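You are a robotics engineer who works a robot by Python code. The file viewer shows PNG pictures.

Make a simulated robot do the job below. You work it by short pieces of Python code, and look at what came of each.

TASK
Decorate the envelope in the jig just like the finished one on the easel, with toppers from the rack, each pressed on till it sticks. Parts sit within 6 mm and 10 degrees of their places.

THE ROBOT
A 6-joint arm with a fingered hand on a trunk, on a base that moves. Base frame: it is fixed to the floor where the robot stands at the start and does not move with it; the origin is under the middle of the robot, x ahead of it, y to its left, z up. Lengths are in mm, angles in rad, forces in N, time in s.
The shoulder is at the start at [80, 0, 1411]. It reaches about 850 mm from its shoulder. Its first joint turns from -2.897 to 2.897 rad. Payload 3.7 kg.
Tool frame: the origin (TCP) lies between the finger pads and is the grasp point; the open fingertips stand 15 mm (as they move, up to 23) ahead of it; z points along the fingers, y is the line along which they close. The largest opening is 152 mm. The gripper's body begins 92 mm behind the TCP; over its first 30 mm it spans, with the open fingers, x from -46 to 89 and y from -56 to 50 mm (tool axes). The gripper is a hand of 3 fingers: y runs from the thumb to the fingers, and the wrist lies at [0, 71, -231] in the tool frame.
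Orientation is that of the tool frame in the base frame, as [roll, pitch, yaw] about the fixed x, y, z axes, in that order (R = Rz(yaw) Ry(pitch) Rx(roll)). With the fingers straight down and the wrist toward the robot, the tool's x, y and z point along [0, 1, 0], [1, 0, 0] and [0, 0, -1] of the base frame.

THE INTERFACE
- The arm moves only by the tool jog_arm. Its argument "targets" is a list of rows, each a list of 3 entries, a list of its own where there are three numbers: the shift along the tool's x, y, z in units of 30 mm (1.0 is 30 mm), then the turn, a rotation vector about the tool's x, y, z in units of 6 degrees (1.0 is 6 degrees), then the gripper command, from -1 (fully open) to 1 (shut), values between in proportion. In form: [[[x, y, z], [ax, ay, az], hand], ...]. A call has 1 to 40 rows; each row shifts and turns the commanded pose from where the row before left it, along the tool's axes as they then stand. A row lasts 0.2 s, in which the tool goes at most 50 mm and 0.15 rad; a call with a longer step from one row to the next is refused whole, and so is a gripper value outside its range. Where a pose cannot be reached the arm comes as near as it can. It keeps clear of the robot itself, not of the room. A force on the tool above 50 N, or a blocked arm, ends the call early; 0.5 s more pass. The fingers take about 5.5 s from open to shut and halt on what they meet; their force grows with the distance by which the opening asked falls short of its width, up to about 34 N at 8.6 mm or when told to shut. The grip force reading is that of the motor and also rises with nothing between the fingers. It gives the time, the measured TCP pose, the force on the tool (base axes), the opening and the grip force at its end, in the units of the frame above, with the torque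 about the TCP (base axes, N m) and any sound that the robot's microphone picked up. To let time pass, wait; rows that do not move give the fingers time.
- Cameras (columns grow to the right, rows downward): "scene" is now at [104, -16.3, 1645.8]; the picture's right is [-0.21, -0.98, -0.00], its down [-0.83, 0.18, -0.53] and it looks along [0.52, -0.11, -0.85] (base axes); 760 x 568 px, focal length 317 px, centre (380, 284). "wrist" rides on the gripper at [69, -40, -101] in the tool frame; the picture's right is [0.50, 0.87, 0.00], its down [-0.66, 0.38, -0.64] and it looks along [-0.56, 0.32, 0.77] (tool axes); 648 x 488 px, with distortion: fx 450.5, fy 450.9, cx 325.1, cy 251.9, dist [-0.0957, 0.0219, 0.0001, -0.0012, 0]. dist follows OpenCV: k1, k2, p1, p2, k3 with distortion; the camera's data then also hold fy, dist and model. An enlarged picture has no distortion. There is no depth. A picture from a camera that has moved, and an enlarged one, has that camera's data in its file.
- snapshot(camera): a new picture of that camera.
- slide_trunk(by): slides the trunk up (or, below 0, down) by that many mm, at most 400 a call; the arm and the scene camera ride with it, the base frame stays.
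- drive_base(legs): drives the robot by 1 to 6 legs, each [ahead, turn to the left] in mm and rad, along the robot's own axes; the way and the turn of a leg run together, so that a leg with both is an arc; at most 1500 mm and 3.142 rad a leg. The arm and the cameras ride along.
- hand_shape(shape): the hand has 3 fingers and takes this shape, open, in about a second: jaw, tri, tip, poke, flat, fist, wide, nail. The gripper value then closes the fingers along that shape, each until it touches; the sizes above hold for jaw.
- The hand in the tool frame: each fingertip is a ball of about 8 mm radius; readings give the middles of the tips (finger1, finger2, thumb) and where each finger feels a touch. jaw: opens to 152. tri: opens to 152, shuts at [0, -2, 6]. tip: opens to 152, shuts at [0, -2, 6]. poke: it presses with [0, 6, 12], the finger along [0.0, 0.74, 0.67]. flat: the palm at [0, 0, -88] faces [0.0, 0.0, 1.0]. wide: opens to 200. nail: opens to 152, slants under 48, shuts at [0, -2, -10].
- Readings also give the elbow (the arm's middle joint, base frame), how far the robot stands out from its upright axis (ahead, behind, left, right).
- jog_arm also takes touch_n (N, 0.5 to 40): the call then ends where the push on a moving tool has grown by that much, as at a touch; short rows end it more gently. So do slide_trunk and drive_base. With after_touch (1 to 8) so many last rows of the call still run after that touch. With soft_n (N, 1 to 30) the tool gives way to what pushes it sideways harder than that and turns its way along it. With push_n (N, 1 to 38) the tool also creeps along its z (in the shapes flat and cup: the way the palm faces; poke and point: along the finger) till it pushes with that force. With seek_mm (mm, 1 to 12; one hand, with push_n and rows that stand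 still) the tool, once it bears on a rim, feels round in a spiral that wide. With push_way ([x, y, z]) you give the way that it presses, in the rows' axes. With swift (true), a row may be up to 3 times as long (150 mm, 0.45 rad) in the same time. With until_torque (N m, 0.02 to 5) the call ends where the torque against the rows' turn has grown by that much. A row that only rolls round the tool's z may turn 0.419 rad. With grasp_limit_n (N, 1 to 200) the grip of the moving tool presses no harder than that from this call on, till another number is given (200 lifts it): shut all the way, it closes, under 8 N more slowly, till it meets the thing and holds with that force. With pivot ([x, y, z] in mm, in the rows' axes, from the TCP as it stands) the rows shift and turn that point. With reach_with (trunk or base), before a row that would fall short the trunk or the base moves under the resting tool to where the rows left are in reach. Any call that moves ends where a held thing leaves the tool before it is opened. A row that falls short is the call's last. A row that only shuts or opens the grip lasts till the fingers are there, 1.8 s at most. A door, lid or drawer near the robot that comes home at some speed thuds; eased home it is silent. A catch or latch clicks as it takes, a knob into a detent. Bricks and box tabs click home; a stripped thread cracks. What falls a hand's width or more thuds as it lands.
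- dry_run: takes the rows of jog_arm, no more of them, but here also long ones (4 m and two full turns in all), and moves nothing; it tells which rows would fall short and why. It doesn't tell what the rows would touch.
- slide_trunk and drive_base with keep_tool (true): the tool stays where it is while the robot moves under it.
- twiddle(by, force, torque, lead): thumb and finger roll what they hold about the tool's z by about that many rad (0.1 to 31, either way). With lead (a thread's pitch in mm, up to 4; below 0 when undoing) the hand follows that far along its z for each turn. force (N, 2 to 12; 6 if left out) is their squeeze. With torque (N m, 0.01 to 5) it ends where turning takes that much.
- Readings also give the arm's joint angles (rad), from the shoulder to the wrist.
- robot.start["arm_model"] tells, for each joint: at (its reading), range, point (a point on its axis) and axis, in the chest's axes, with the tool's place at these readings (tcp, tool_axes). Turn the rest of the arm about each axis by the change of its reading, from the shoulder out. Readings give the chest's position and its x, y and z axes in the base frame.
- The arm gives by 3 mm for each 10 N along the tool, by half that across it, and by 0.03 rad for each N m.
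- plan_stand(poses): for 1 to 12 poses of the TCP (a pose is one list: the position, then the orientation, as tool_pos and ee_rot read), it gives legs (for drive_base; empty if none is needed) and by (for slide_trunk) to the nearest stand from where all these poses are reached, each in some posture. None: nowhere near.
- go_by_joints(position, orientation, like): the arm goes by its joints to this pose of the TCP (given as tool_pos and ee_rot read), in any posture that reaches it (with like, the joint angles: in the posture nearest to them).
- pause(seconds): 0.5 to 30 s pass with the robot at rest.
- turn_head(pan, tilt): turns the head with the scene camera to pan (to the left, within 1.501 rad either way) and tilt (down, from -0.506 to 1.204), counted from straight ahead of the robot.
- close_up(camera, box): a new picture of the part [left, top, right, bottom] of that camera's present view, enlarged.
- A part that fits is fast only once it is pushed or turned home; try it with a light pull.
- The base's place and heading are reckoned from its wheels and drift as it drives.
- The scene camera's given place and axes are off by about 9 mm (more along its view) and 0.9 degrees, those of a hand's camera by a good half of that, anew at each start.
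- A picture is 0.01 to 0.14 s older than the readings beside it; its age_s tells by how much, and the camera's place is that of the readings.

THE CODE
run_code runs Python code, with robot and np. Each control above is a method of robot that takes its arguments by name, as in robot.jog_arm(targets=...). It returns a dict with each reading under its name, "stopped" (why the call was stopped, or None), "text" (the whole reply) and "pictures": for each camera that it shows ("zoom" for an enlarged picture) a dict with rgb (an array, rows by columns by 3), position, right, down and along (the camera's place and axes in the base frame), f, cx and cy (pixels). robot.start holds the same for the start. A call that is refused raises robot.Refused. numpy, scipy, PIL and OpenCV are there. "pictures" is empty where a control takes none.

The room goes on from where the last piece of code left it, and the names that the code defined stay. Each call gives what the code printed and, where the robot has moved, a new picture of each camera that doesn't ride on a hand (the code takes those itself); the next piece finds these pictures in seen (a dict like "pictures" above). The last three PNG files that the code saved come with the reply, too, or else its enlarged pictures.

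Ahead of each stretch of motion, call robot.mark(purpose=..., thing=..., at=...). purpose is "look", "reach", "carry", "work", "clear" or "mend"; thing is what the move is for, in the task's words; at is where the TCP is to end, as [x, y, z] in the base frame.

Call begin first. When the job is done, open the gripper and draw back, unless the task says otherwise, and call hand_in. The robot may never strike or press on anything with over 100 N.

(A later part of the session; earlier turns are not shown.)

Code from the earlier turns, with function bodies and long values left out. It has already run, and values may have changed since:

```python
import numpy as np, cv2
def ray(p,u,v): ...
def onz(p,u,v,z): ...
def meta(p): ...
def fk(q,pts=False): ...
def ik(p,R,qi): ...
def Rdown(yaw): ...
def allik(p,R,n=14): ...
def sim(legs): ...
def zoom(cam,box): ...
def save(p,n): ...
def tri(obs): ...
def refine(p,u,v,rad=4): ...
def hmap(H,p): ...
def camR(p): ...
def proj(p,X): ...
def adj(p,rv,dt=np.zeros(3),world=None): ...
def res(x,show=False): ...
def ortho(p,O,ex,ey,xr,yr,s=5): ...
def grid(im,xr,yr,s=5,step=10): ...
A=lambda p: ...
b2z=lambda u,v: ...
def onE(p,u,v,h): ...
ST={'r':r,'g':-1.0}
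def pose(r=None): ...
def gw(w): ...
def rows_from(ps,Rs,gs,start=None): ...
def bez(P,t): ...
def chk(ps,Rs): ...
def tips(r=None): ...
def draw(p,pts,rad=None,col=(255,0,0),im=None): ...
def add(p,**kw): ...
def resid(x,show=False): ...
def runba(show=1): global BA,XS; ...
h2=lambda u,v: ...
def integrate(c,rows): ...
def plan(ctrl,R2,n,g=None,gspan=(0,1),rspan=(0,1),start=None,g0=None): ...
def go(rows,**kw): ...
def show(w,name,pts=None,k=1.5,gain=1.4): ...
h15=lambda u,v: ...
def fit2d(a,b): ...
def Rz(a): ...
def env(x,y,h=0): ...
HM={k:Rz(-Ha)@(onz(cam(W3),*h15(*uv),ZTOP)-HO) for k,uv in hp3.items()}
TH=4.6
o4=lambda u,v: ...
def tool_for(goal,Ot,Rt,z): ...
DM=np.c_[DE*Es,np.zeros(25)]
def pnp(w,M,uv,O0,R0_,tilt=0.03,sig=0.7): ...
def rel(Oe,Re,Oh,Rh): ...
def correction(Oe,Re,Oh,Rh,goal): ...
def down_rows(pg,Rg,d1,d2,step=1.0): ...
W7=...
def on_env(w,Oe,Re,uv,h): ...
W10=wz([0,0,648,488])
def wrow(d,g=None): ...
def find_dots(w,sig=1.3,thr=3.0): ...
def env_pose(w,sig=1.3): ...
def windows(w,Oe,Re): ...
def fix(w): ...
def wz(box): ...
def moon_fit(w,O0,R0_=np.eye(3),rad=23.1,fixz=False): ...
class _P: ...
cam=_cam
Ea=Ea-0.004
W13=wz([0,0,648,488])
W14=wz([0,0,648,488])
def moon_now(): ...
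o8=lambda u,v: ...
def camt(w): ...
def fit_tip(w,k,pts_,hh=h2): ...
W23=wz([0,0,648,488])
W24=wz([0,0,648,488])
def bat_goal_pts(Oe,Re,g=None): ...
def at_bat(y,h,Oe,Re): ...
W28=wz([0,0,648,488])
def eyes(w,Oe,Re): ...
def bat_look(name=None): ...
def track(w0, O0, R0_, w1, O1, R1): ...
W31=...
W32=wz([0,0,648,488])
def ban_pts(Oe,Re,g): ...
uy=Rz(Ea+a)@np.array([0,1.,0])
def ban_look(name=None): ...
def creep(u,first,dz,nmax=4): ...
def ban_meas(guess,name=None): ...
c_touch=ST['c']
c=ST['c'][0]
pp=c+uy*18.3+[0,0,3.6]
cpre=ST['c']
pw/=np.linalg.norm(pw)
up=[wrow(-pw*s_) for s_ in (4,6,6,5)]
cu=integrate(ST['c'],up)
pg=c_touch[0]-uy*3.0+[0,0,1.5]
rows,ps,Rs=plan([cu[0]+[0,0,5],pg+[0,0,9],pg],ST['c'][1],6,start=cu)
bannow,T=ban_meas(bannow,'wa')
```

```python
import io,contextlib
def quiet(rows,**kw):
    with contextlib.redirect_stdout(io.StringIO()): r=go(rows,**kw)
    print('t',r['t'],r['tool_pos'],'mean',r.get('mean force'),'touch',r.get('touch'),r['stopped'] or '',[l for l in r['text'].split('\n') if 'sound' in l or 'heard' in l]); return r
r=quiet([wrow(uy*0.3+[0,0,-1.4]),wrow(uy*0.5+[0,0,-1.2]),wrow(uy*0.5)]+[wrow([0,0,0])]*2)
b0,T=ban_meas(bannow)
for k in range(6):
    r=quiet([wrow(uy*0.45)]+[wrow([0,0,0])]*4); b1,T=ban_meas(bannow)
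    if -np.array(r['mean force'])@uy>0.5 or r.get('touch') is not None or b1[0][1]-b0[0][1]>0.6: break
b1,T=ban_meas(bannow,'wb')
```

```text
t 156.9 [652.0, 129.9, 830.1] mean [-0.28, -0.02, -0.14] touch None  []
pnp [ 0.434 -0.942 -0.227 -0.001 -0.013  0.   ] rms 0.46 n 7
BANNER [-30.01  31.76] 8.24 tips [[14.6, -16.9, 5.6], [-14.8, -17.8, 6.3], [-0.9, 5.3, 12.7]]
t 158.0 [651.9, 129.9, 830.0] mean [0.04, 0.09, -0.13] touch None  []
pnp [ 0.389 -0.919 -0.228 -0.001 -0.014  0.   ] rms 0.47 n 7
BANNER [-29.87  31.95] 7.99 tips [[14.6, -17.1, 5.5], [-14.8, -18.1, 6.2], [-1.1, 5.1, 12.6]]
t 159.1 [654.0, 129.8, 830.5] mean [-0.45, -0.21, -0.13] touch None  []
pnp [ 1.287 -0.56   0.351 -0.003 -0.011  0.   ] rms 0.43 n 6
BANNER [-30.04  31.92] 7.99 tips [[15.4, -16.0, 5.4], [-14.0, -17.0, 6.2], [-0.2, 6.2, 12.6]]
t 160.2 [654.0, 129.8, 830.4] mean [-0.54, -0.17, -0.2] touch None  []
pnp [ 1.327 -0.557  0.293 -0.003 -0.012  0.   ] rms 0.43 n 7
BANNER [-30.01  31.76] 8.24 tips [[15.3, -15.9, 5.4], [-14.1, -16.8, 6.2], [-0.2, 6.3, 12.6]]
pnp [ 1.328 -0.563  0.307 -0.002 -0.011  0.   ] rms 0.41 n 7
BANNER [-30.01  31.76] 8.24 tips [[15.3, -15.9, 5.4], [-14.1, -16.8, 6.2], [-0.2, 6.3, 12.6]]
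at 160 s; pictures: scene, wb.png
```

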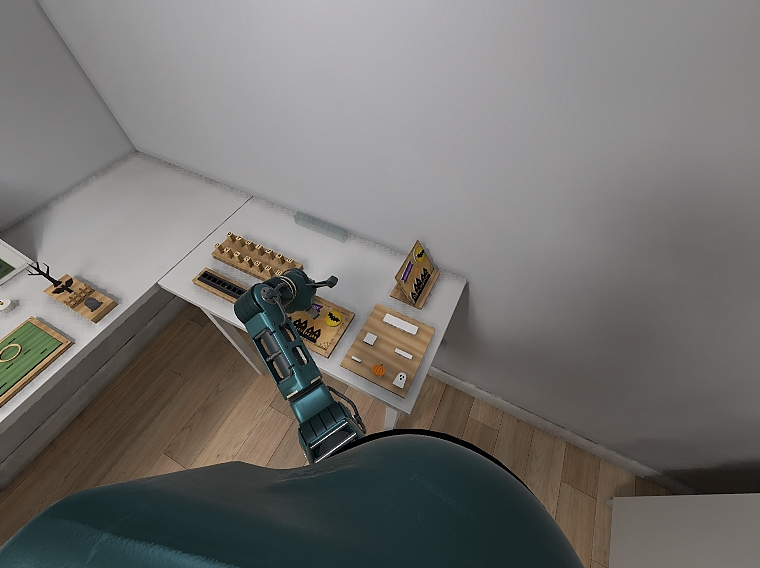

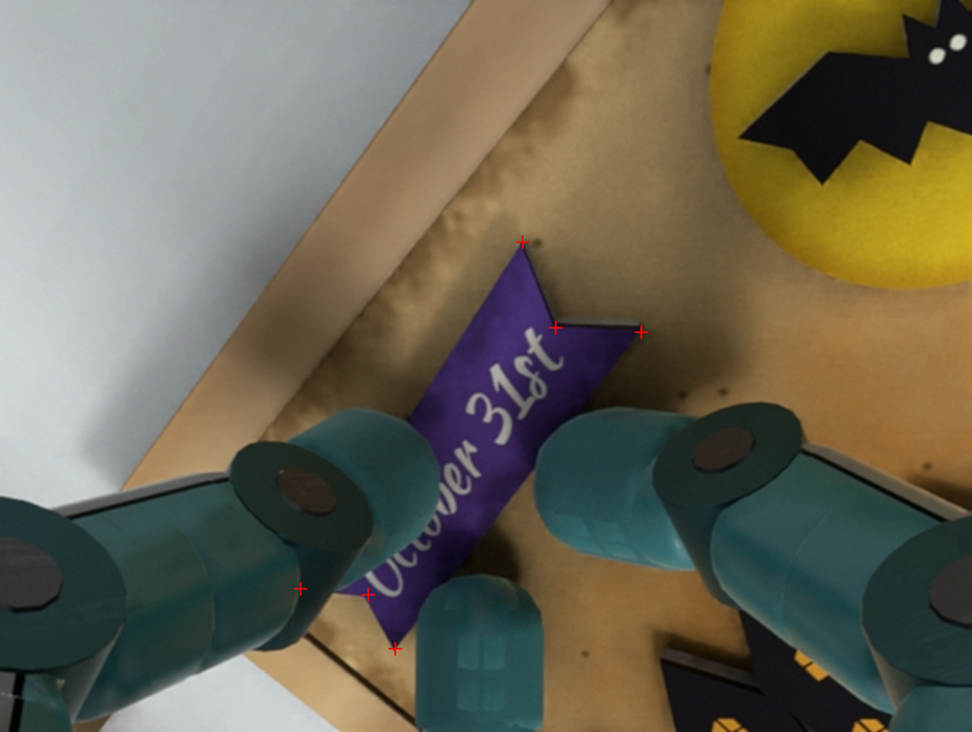

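```python
r=quiet([wrow(uy*0.45)]+[wrow([0,0,0])]*5); b1,T=ban_meas(bannow,'wb')
w=wz([0,0,648,488]); Oe,Re=env_pose(w); print(windows(w,Oe,Re)); print(((tips()-Oe)@Re).round(1))
```

```text
t 161.5 [654.0, 129.8, 830.4] mean [-0.03, 0.12, -0.02] touch None  []
pnp [ 1.282 -0.562  0.243 -0.002 -0.011  0.001] rms 0.43 n 6
BANNER [-30.04  31.92] 7.99 tips [[15.4, -16.0, 5.5], [-14.0, -17.0, 6.2], [-0.2, 6.2, 12.6]]
pnp [ 1.287 -0.558  0.255 -0.003 -0.011  0.001] rms 0.43 n 6
(array([-12.67, -51.83]), np.float64(0.83), np.float64(0.991))
[[-12.6  18.3  10. ]
 [-41.6  13.2  10.8]
 [-31.1  38.   17.2]]
at 162 s; pictures: scene, wb.png
```

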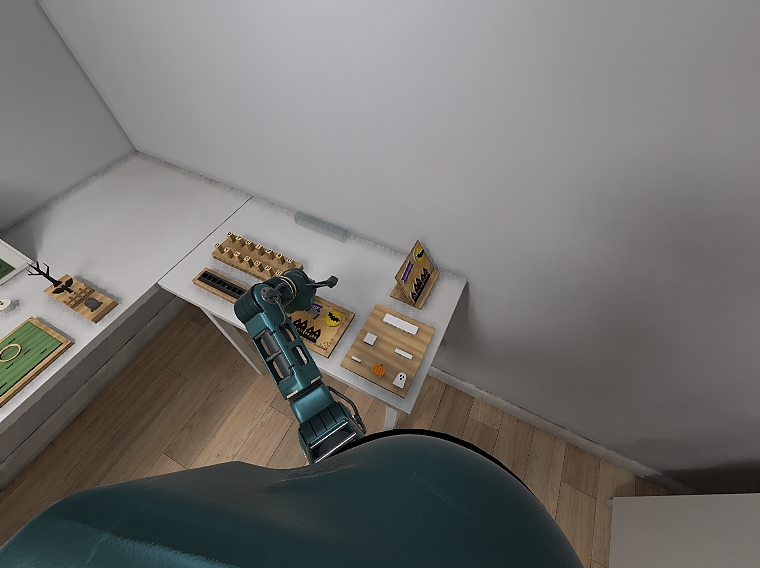

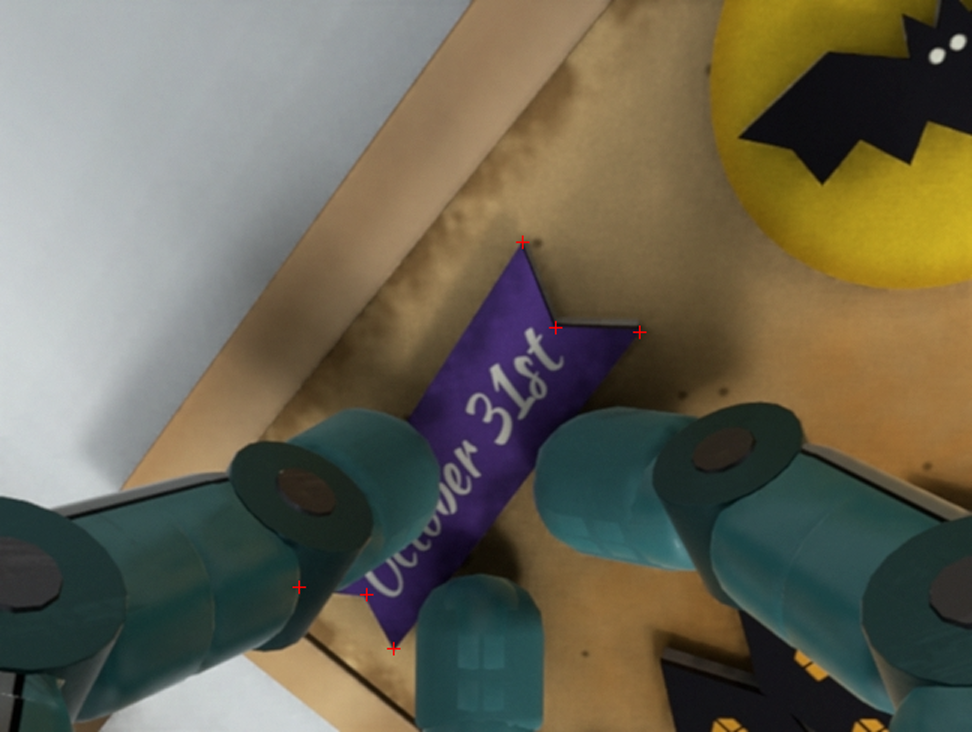

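```python
for k in range(4):
    r=quiet([wrow(uy*0.5)]+[wrow([0,0,0])]*4); b1,T=ban_meas(bannow)
    if -np.array(r['mean force'])@uy>0.9 or r.get('touch') is not None or b1[0][1]-31.9>0.5: break
b1,T=ban_meas(bannow,'wb'); print(r['text'])
```

```text
t 162.6 [654.5, 130.1, 831.4] mean [0.2, 0.02, -0.64] touch None  []
pnp [ 0.797 -0.769  0.594 -0.004 -0.     0.001] rms 0.18 n 5
BANNER [-30.18  32.91] 7.74 tips [[15.1, -15.9, 6.3], [-14.3, -17.1, 7.1], [-0.6, 6.1, 13.8]]
pnp [ 0.806 -0.762  0.588 -0.004 -0.     0.001] rms 0.19 n 5
BANNER [-30.32  32.73] 7.74 tips [[15.3, -15.8, 6.3], [-14.1, -16.9, 7.1], [-0.4, 6.2, 13.8]]
t: 162.6
tool_pos: [654.5, 130.1, 831.4]
ee_rot: [-2.879, 0.0, -1.44]
wrist_force: [-0.4, -0.4, 0.1]
mean force: [0.2, 0.02, -0.64]
wrist_torque: [-0.03, 0.02, 0.01]
grip_width: 15.0
finger_force: 0.0
shape: jaw
fingertips: [[15.1, 7.2, 7.1], [-14.3, 8.1, 6.2], [-0.6, -16.0, 5.7]]
joint angles: [-1.058, 0.36, 0.0, 1.58, -0.74, -1.312, -2.265]
elbow: [398.5, -109.5, 974.4]
joints allow a turn about the tool's z of: [1.222, -0.524]
trunk travel left (down, up): [-642.0, 198.0]
robot x, y, heading: [246.5, -241.1, -0.001]
stands out: [459.0, 268.0, 428.0, 304.0]
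chest position: [244.8, -240.6, 1279.4]
chest axes: [[1.0, -0.0066, 0.0], [0.0066, 1.0, -0.0001], [0.0, 0.0001, 1.0]]
head pan, tilt: [0.45, 0.949]
at 163 s; pictures: scene, wb.png
```

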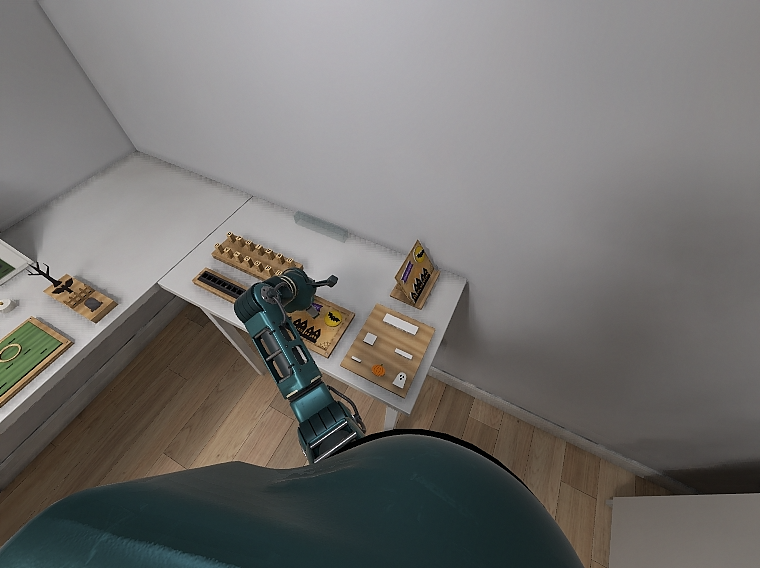

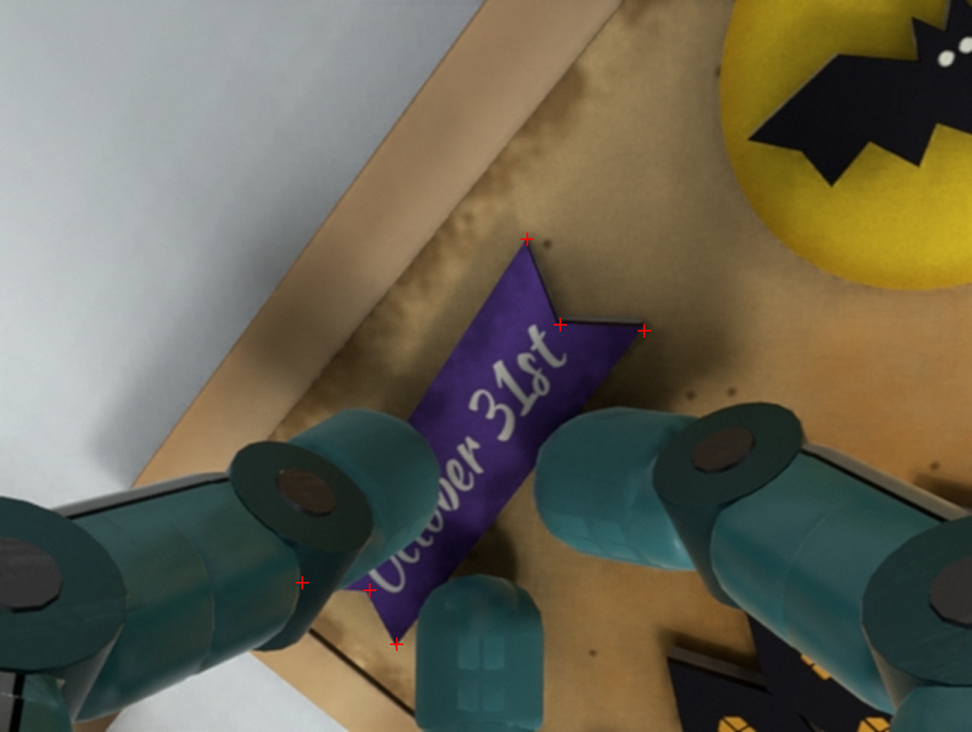

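```python
bannow=b1; ey_=Rz(Ea)@np.array([0,1.,0]); ex_=Rz(Ea)@np.array([1.,0,0])
robot.mark(purpose='work',thing='houses topper',at=(pose()[0]-ey_*20).tolist())
rows,ps,Rs=plan([ST['c'][0]-ey_*17.5],ST['c'][1],5)
r=quiet(rows+[wrow([0,0,0])]*2)
def house_meas(name=None):
    w=wz([0,0,648,488]); Oe,Re=env_pose(w)
    im=ortho(cam(w),Oe+TH*Re[:,2],Re[:,0],Re[:,1],(-80,80),(-60,60),6)
    print('tips',((tips()-Oe)@Re).round(1).tolist())
    if name: show(w,name,np.array([Oe+Re@(v+[-13,-51.3,TH]) for v in HM.values()]),k=2,gain=1.3)
    return w,Oe,Re
H0=house_meas('wa')
```

```text
t 164.1 [636.1, 130.6, 830.1] mean [0.46, 0.42, -0.21] touch None  []
pnp [-0.218  0.151 -0.143 -0.004 -0.02  -0.001] rms 0.69 n 11
tips [[-14.2, 1.7, 10.4], [-41.5, -3.2, 11.2], [-31.1, 21.7, 17.4]]
at 164 s; pictures: scene, wa.png
```

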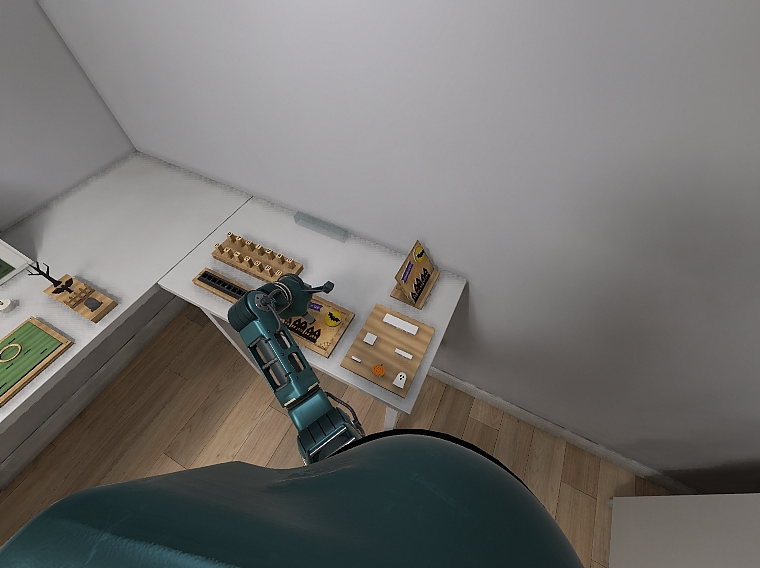

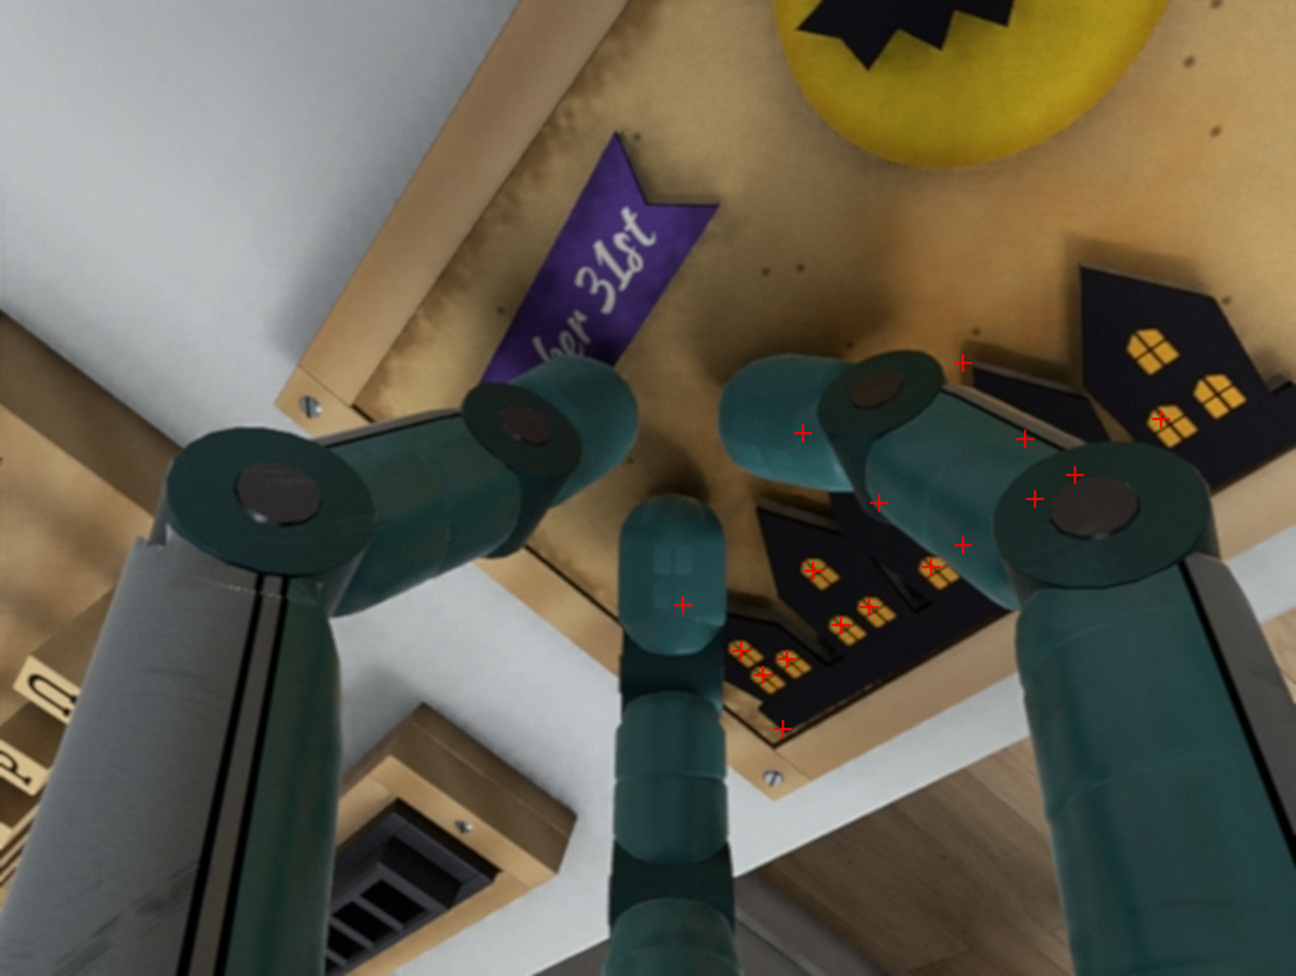

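```python
import itertools
def env_pose(w,sig=1.3,verbose=False):
    c=cam(w); pts=find_dots(w,sig); O0=env(0,0,0.3); R0_=Rz(Ea)
    xy=np.array([on_env(w,O0,R0_,uv,0) for uv in pts]); best=(0,None)
    for a_ in xy:
        for b in DM[:,:2]:
            s=a_-b
            if np.linalg.norm(s)>7: continue
            dd=np.linalg.norm(xy[:,None]-s-DM[None,:,:2],axis=2); n=(dd.min(0)<1.3).sum()
            if n>best[0]: best=(n,dd)
    dd=best[1]; ks=list(np.nonzero(dd.min(0)<1.3)[0]); m=dd.argmin(0)
    def fit(ks):
        with contextlib.redirect_stdout(io.StringIO()): O,R=pnp(w,DM[ks],pts[m[ks]],O0,R0_,tilt=0.01)
        return O,R,np.sqrt(((proj(c,DM[ks]@R.T+O)-pts[m[ks]])**2).mean())
    O,R,e=fit(ks)
    while e>0.2 and len(ks)>5:
        tr=[(fit([k for k in ks if k!=j]),j) for j in ks]; (O,R,e),j=min(tr,key=lambda x:x[0][2]); ks.remove(j)
    if verbose: print('dots',ks,round(e,2))
    return O,R
def win_xy(w,Oe,Re,keys=('w5l','w2','w2l','w2r','w1r')):
    im=ortho(cam(w),Oe+TH*Re[:,2],Re[:,0],Re[:,1],(-80,80),(-60,60),6).astype(float); out=[]
    for k in keys:
        x,y=HM[k][:2]+[-13,-51.3]
        for it in range(2):
            u,v=int(round((x+80)*6)),int(round((60-y)*6)); q=im[v-26:v+27,u-19:u+20,0]; q=np.clip(q-0.4*q.max(),0,None); yy,xx=np.mgrid[-26:27,-19:20]
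            x,y=(u+(q*xx).sum()/q.sum())/6-80,60-(v+(q*yy).sum()/q.sum())/6
        out.append((np.array([x,y])-HM[k][:2]).round(2).tolist())
    return out
for ww in (W31,W32,w,H0[0]):
    Oe,Re=env_pose(ww,verbose=True); print(win_xy(ww,Oe,Re),((tips(ww['st'])-Oe)@Re).round(1).tolist())
print(ST['r']['text'])
```

```text
dots [np.int64(1), np.int64(2), np.int64(3), np.int64(5), np.int64(7), np.int64(8), np.int64(9), np.int64(18), np.int64(19), np.int64(20)] 0.13
[[-12.46, -52.98], [-11.95, -52.45], [-12.26, -52.57], [-12.25, -52.58], [-12.22, -52.51]] [[-12.9, 16.0, 20.4], [-45.1, 11.6, 20.7], [-31.0, 45.8, 19.5]]
dots [np.int64(2), np.int64(3), np.int64(7), np.int64(18), np.int64(19), np.int64(20)] 0.15
[[-12.18, -49.65], [-11.95, -52.46], [-12.28, -52.6], [-12.27, -52.6], [-12.21, -52.54]] [[-3.2, 14.0, 10.6], [-50.9, 9.4, 11.0], [-30.6, 53.5, 10.2]]
dots [np.int64(3), np.int64(7), np.int64(9), np.int64(12), np.int64(18)] 0.23
[[-12.48, -52.64], [-11.89, -52.23], [-12.18, -52.22], [-12.1, -52.18], [-12.06, -52.15]] [[-12.6, 18.2, 10.1], [-41.5, 13.1, 10.9], [-31.0, 37.9, 17.6]]
dots [np.int64(0), np.int64(2), np.int64(6), np.int64(8), np.int64(9), np.int64(12), np.int64(18), np.int64(20), np.int64(23)] 0.16
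[[-12.52, -52.74], [-12.01, -52.15], [-12.33, -52.15], [-12.28, -52.17], [-12.27, -52.03]] [[-14.2, 1.5, 10.1], [-41.5, -3.3, 10.7], [-31.1, 21.5, 17.4]]
t: 164.1
tool_pos: [636.1, 130.6, 830.1]
ee_rot: [-2.879, 0.0, -1.44]
wrist_force: [-0.5, -0.3, 0.2]
mean force: [0.46, 0.42, -0.21]
wrist_torque: [-0.02, 0.01, 0.02]
grip_width: 15.0
finger_force: 0.0
shape: jaw
fingertips: [[13.5, 7.2, 7.0], [-14.3, 8.1, 6.2], [-0.6, -16.0, 5.7]]
joint angles: [-1.096, 0.333, 0.0, 1.616, -0.759, -1.344, -2.246]
elbow: [388.6, -115.6, 969.9]
joints allow a turn about the tool's z of: [1.222, -0.524]
trunk travel left (down, up): [-642.0, 198.0]
robot x, y, heading: [246.5, -241.1, -0.001]
stands out: [442.0, 268.0, 427.0, 304.0]
chest position: [244.7, -240.6, 1279.4]
chest axes: [[1.0, -0.0066, 0.0], [0.0066, 1.0, -0.0001], [0.0, 0.0001, 1.0]]
head pan, tilt: [0.45, 0.949]
at 164 s; pictures: none, as the robot has not moved
```

```python
for n_,ww in (('W7',W7),('W10',W10),('W13',W13),('W14',W14),('W23',W23),('W24',W24),('W28',W28),('W31',W31)):
    Oe,Re=env_pose(ww); print(n_,(Re.T@(cam(ww)['position']-Oe)).round(0),win_xy(ww,Oe,Re,('w5l','w4','w4l','w3')))
for k in range(4):
    r=quiet([wrow(-ey_*0.9+[0,0,0.1])]+[wrow([0,0,0])]*5); w,Oe,Re=house_meas(); xy=np.mean(win_xy(w,Oe,Re),0); print('HOUSES',xy.round(2),r['fingertips'])
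    if np.array(r['mean force'])@ey_>1.5 or xy[1]<-52.9: break
show(w,'wb',None,k=1.5,gain=1.3)
```

```text
W7 [ 45.   3. 117.] [[-13.21, -50.98], [-12.95, -51.21], [-12.97, -51.17], [-12.95, -51.21]]
W10 [ 46.   1. 122.] [[-13.18, -50.9], [-12.91, -51.16], [-12.93, -51.13], [-12.9, -51.19]]
W13 [110.  69. 126.] [[-12.53, -52.93], [-12.18, -52.85], [-12.28, -52.75], [-11.96, -53.25]]
W14 [111.  69. 116.] [[-12.66, -53.17], [-12.32, -53.03], [-12.45, -52.99], [-12.11, -53.39]]
W23 [110.  -7. 141.] [[-12.63, -52.96], [-12.3, -52.81], [-12.41, -52.72], [-12.24, -52.53]]
W24 [111.  -5. 136.] [[-12.63, -52.97], [-12.3, -52.82], [-12.39, -52.74], [-12.2, -52.56]]
W28 [110.  16. 134.] [[-12.65, -52.94], [-12.31, -52.82], [-12.38, -52.69], [-12.23, -52.48]]
W31 [ 34.  76. 125.] [[-12.46, -52.98], [-11.34, -52.04], [-13.0, -49.49], [-13.93, -51.63]]
t 165.4 [636.1, 129.6, 831.8] mean [-0.04, 0.16, 0.28] touch None  []
tips [[-13.9, 0.6, 10.9], [-41.2, -4.2, 11.4], [-30.8, 20.6, 18.1]]
HOUSES [-12.19 -52.19] [[13.5, 7.2, 7.0], [-14.3, 8.1, 6.2], [-0.6, -16.0, 5.7]]
t 166.7 [634.4, 130.0, 831.5] mean [0.05, -0.17, -0.1] touch None  []
tips [[-14.4, -0.6, 10.8], [-41.8, -5.4, 11.4], [-31.3, 19.4, 18.1]]
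HOUSES [-12.22 -52.39] [[13.5, 7.2, 7.0], [-14.3, 8.1, 6.2], [-0.6, -16.0, 5.7]]
t 168.1 [634.8, 129.1, 830.9] mean [-0.27, 0.12, 0.02] touch None  []
tips [[-14.1, -1.5, 10.6], [-41.5, -6.3, 11.1], [-31.0, 18.4, 17.9]]
HOUSES [-11.92 -53.38] [[13.5, 7.2, 7.0], [-14.3, 8.1, 6.2], [-0.6, -16.0, 5.7]]
at 168 s; pictures: scene, wb.png
```

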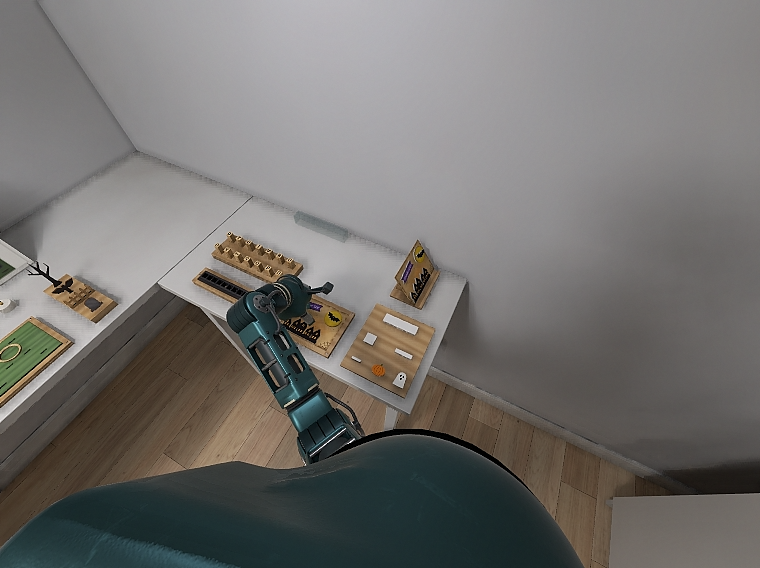

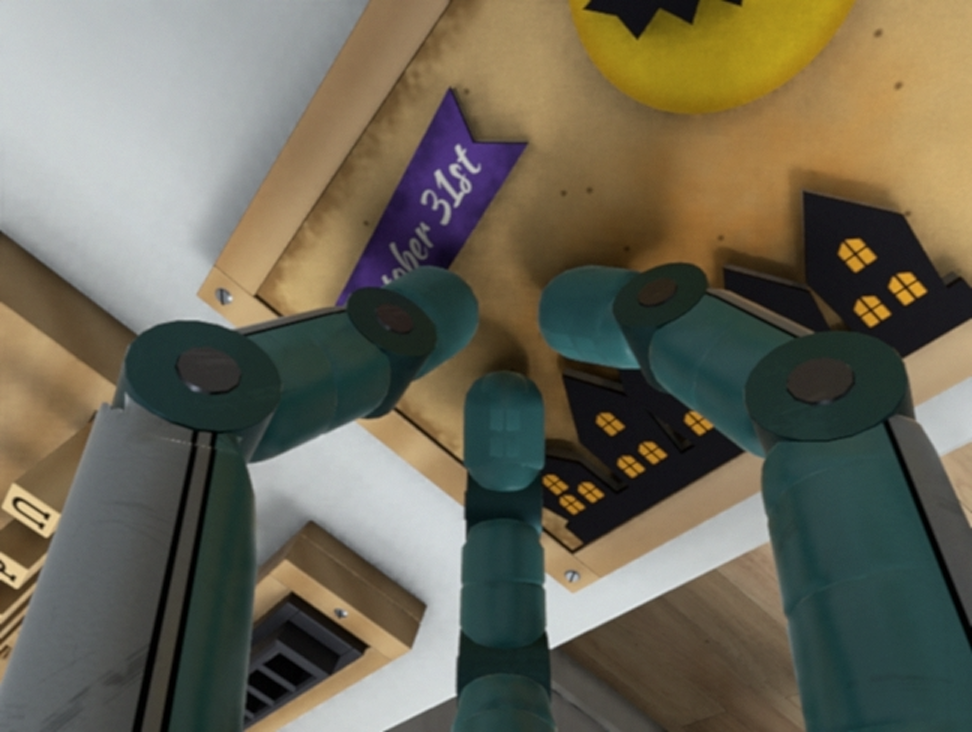

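```python
ST['c']=(pose()[0],pose()[1]); c=ST['c'][0]; t,a=bannow; uy=Rz(Ea+a)@np.array([0,1.,0])
pg=env(*t)-uy*6; pg[2]=858
robot.mark(purpose='mend',thing='October 31st banner topper',at=[pg[0],pg[1],825.])
rows,ps,Rs=plan([c+ey_*4+[0,0,22],pg],Rdown(Ea+a),6,rspan=(0.25,1))
r=go(rows)
r=robot.hand_shape(shape='nail'); ST['r']=r; ST['g']=-1.0; print(r['text'])
r=go([wrow([0,0,0],gw(w_)) for w_ in (110,70,40,40)])
W40=wz([0,0,648,488]); show(W40,'wa',tips(),k=2,gain=1.3)
```

```text
t: 169.7
tool_pos: [658.0, 133.6, 858.2]
ee_rot: [3.139, 0.0, -1.447]
wrist_force: [-0.3, 0.7, 0.8]
wrist_torque: [0.03, 0.0, -0.01]
grip_width: 15.0
finger_force: 0.1
fingertips: [[13.5, 7.2, 7.0], [-14.3, 8.1, 6.2], [-0.6, -16.0, 5.7]]
joint angles: [-0.955, 0.527, 0.0, 1.508, -0.49, -1.524, -2.424]
chest position: [245.1, -240.6, 1279.4]
measured - commanded [-0.5  1.9  0.2] [-0.     0.003 -0.005] stopped: None
t: 170.6
tool_pos: [657.9, 133.5, 858.3]
ee_rot: [3.141, 0.0, -1.447]
wrist_force: [-0.5, -0.2, 0.3]
wrist_torque: [0.03, -0.04, 0.03]
grip_width: 142.7
finger_force: 0.2
shape: nail
fingertips: [[70.9, 41.2, 7.2], [-70.7, 41.2, 7.3], [0.0, -81.7, 6.8]]
joint angles: [-0.955, 0.525, 0.0, 1.51, -0.492, -1.524, -2.424]
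elbow: [444.2, -79.4, 1005.0]
trunk travel left (down, up): [-642.0, 198.0]
robot x, y, heading: [246.5, -241.1, -0.001]
stands out: [503.0, 268.0, 456.0, 304.0]
chest position: [244.7, -240.6, 1279.4]
chest axes: [[1.0, -0.0066, 0.0], [0.0066, 1.0, -0.0001], [0.0, 0.0001, 1.0]]
head pan, tilt: [0.45, 0.949]
t: 174.7
tool_pos: [657.9, 133.5, 858.3]
ee_rot: [3.141, 0.0, -1.447]
wrist_force: [0.2, 0.6, 0.5]
mean force: [0.08, -0.02, 0.03]
wrist_torque: [-0.02, -0.02, 0.05]
grip_width: 40.1
finger_force: 0.0
fingertips: [[23.4, 14.3, -10.5], [-24.2, 13.6, -10.2], [-0.4, -27.5, -9.9]]
joint angles: [-0.955, 0.525, 0.0, 1.51, -0.492, -1.524, -2.424]
chest position: [244.7, -240.6, 1279.4]
measured - commanded [-0.6  1.8  0.3] [-0.     0.001 -0.005] stopped: None
at 175 s; pictures: scene, wa.png
```

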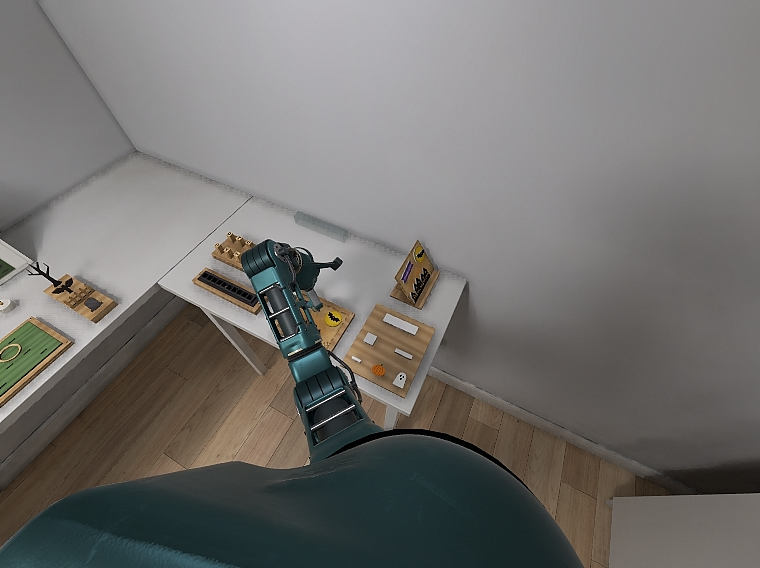

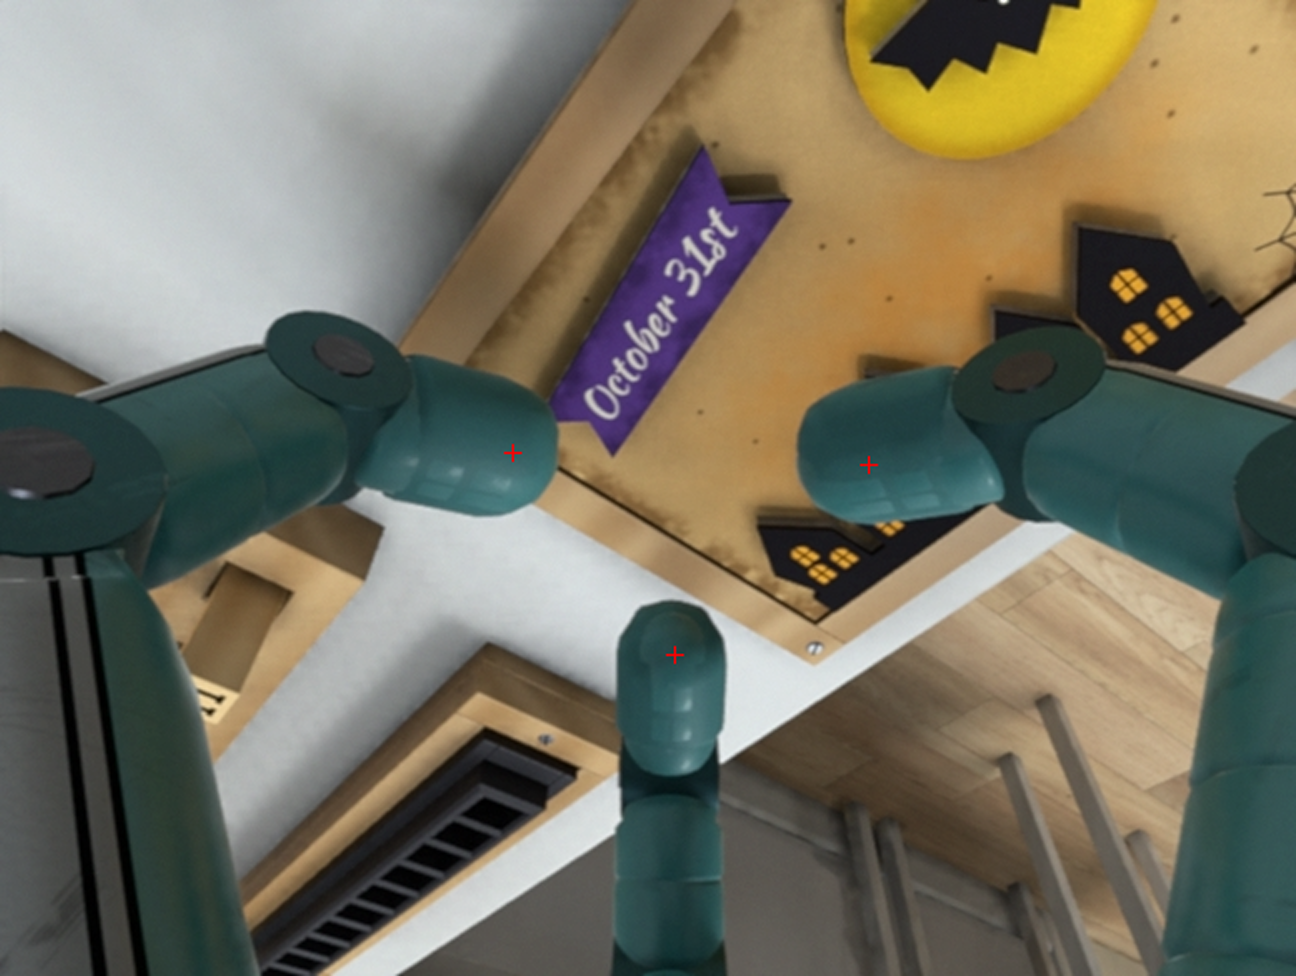

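```python
Oe,Re=env_pose(W40,verbose=True); p,R=pose(); tgt=Oe+Re@np.r_[t,0]-uy*7.3; d=tgt-p; d[2]=814-p[2]; print(d)
rows,ps,Rs=plan([ST['c'][0]+d*[1,1,0.5],ST['c'][0]+d],ST['c'][1],7)
r=go(rows+[wrow([0,0,-1.2])]*6,touch_n=2.5)
bannow,T=ban_meas(bannow,'wa')
```

```text
dots [np.int64(2), np.int64(3), np.int64(6), np.int64(7), np.int64(8), np.int64(9), np.int64(11), np.int64(12), np.int64(18), np.int64(19), np.int64(20), np.int64(21)] 0.14
[  0.13750338  -2.22933312 -44.3       ]
t: 178.3
tool_pos: [656.8, 131.2, 811.0]
ee_rot: [-3.139, -0.001, -1.448]
wrist_force: [0.2, 0.0, 0.4]
wrist_torque: [0.02, -0.05, -0.03]
grip_width: 39.4
finger_force: 0.1
fingertips: [[23.4, 14.3, -10.5], [-24.2, 13.6, -10.2], [-0.4, -27.5, -9.9]]
touch: [-, -, [-0.2, -29.0, -2.3]]
joint angles: [-0.953, 0.482, 0.0, 1.396, -0.501, -1.382, -2.349]
chest position: [244.4, -240.9, 1279.4]
stopped in row 13: the force on the tool changed by as much as was asked; the commanded pose now lies on the row's line, as far along as the tool got
measured - commanded [-1.9  1.8  4.5] [-0.001 -0.003 -0.006] stopped: stopped in row 13: the force on the tool changed by as much as was asked; the commanded pose now lies on the row's line, as far along as the tool got
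BANNER [-30.51  32.87] 7.99 tips [[23.3, -22.4, 4.3], [-24.3, -21.2, 4.1], [-0.1, 19.6, 3.7]]
at 178 s; pictures: scene, wa.png
```

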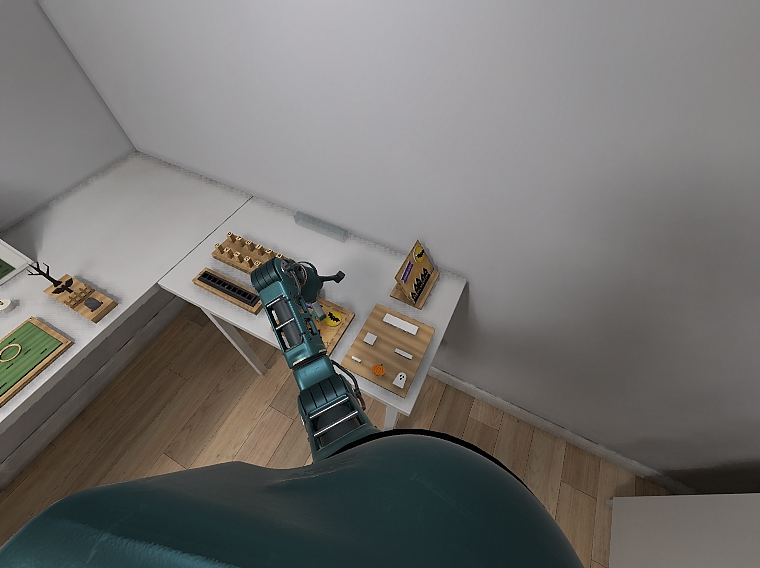

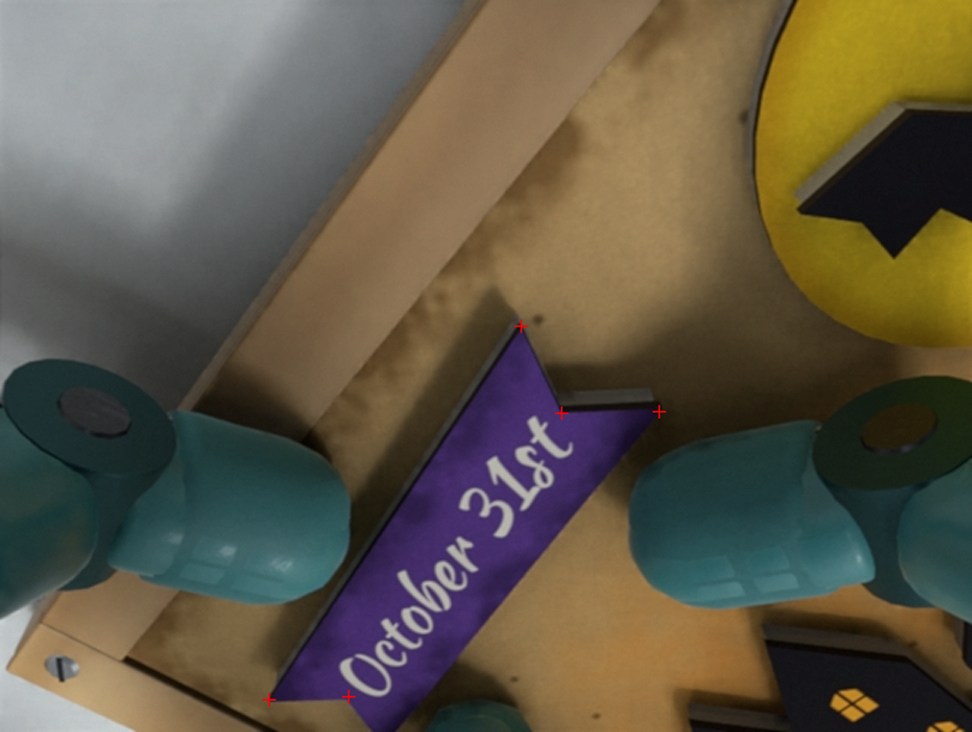

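```python
r=go([wrow([0,0,0],gw(40))]*2+[wrow([0,0,0],gw(18))]*4,push_n=2,grasp_limit_n=4)
_,T=ban_meas(bannow); W41=wz([130,100,548,416]); show(W41,'wa',None,k=2,gain=1.3)
```

```text
t: 179.9
tool_pos: [657.2, 129.8, 810.1]
ee_rot: [-3.139, -0.001, -1.448]
wrist_force: [-0.8, -0.3, 2.1]
mean force: [-0.08, 0.14, 1.21]
wrist_torque: [0.01, -0.02, 0.04]
grip_width: 26.2
finger_force: 4.1
fingertips: [[16.7, 10.2, -11.7], [-16.7, 10.1, -11.3], [0.2, -20.5, -10.5]]
touch: [[14.1, 2.5, -4.1], [-14.3, 2.7, -4.1], [0.2, -14.5, -7.0]]
joint angles: [-0.953, 0.48, 0.0, 1.395, -0.501, -1.382, -2.349]
chest position: [244.5, -240.7, 1279.4]
stopped in row 5: the held thing left the tool; the commanded pose is now the measured one
measured - commanded [ 0.4 -1.4 -0.9] [0. 0. 0.] stopped: stopped in row 5: the held thing left the tool; the commanded pose is now the measured one
BANNER [-30.2  31.9] 8.24 tips [[16.4, -17.4, 4.9], [-17.0, -16.9, 4.6], [0.4, 13.5, 3.7]]
at 180 s; pictures: scene, wa.png
```

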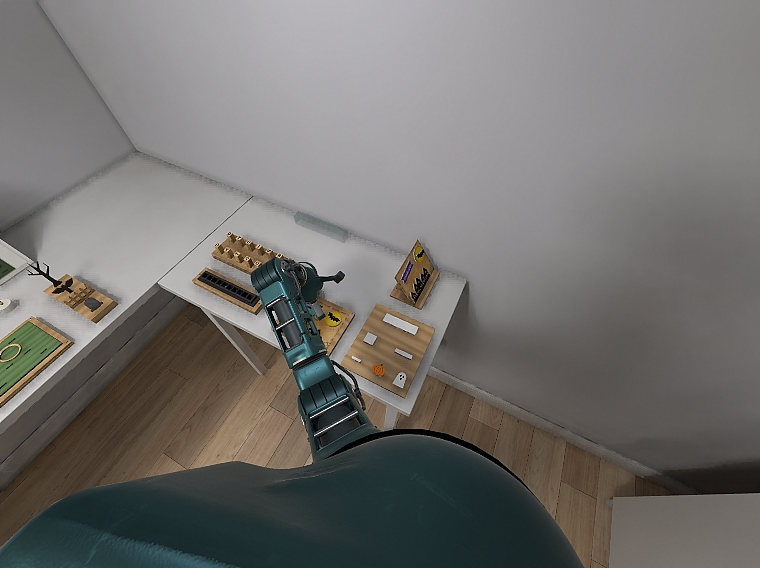

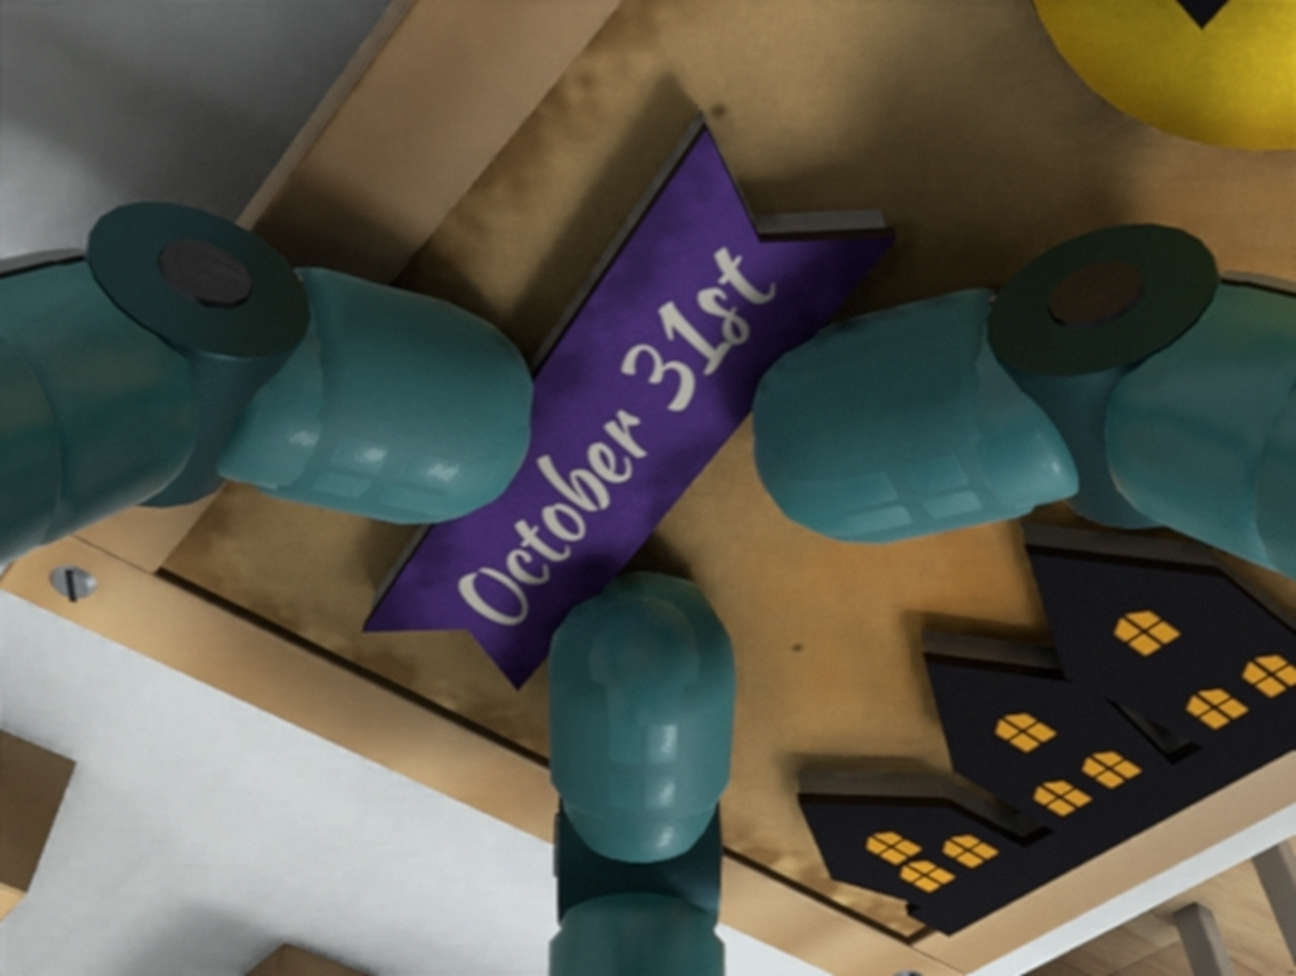

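```python
c_dn=ST['c']
r=go([wrow([0,0,s_]) for s_ in (2,3,5,7,6,3)])
W42=wz([130,100,548,416]); show(W42,'wb',None,k=2,gain=1.3)
```

```text
t: 181.6
tool_pos: [658.0, 130.6, 834.7]
ee_rot: [-3.139, 0.001, -1.448]
wrist_force: [0.6, 0.5, 0.3]
wrist_torque: [0.0, -0.02, 0.0]
grip_width: 24.7
finger_force: 3.7
fingertips: [[15.9, 8.7, -10.7], [-16.7, 10.1, -11.3], [0.2, -20.5, -10.5]]
touch: [[13.5, 2.5, -3.0], [-14.1, 1.9, -2.6], [1.3, -16.1, -4.0]]
joint angles: [-0.951, 0.499, 0.0, 1.464, -0.494, -1.457, -2.393]
chest position: [244.8, -240.5, 1279.4]
measured - commanded [ 0.8  0.8 -1.4] [ 0.002  0.    -0.   ] stopped: None
at 182 s; pictures: scene, wb.png
```

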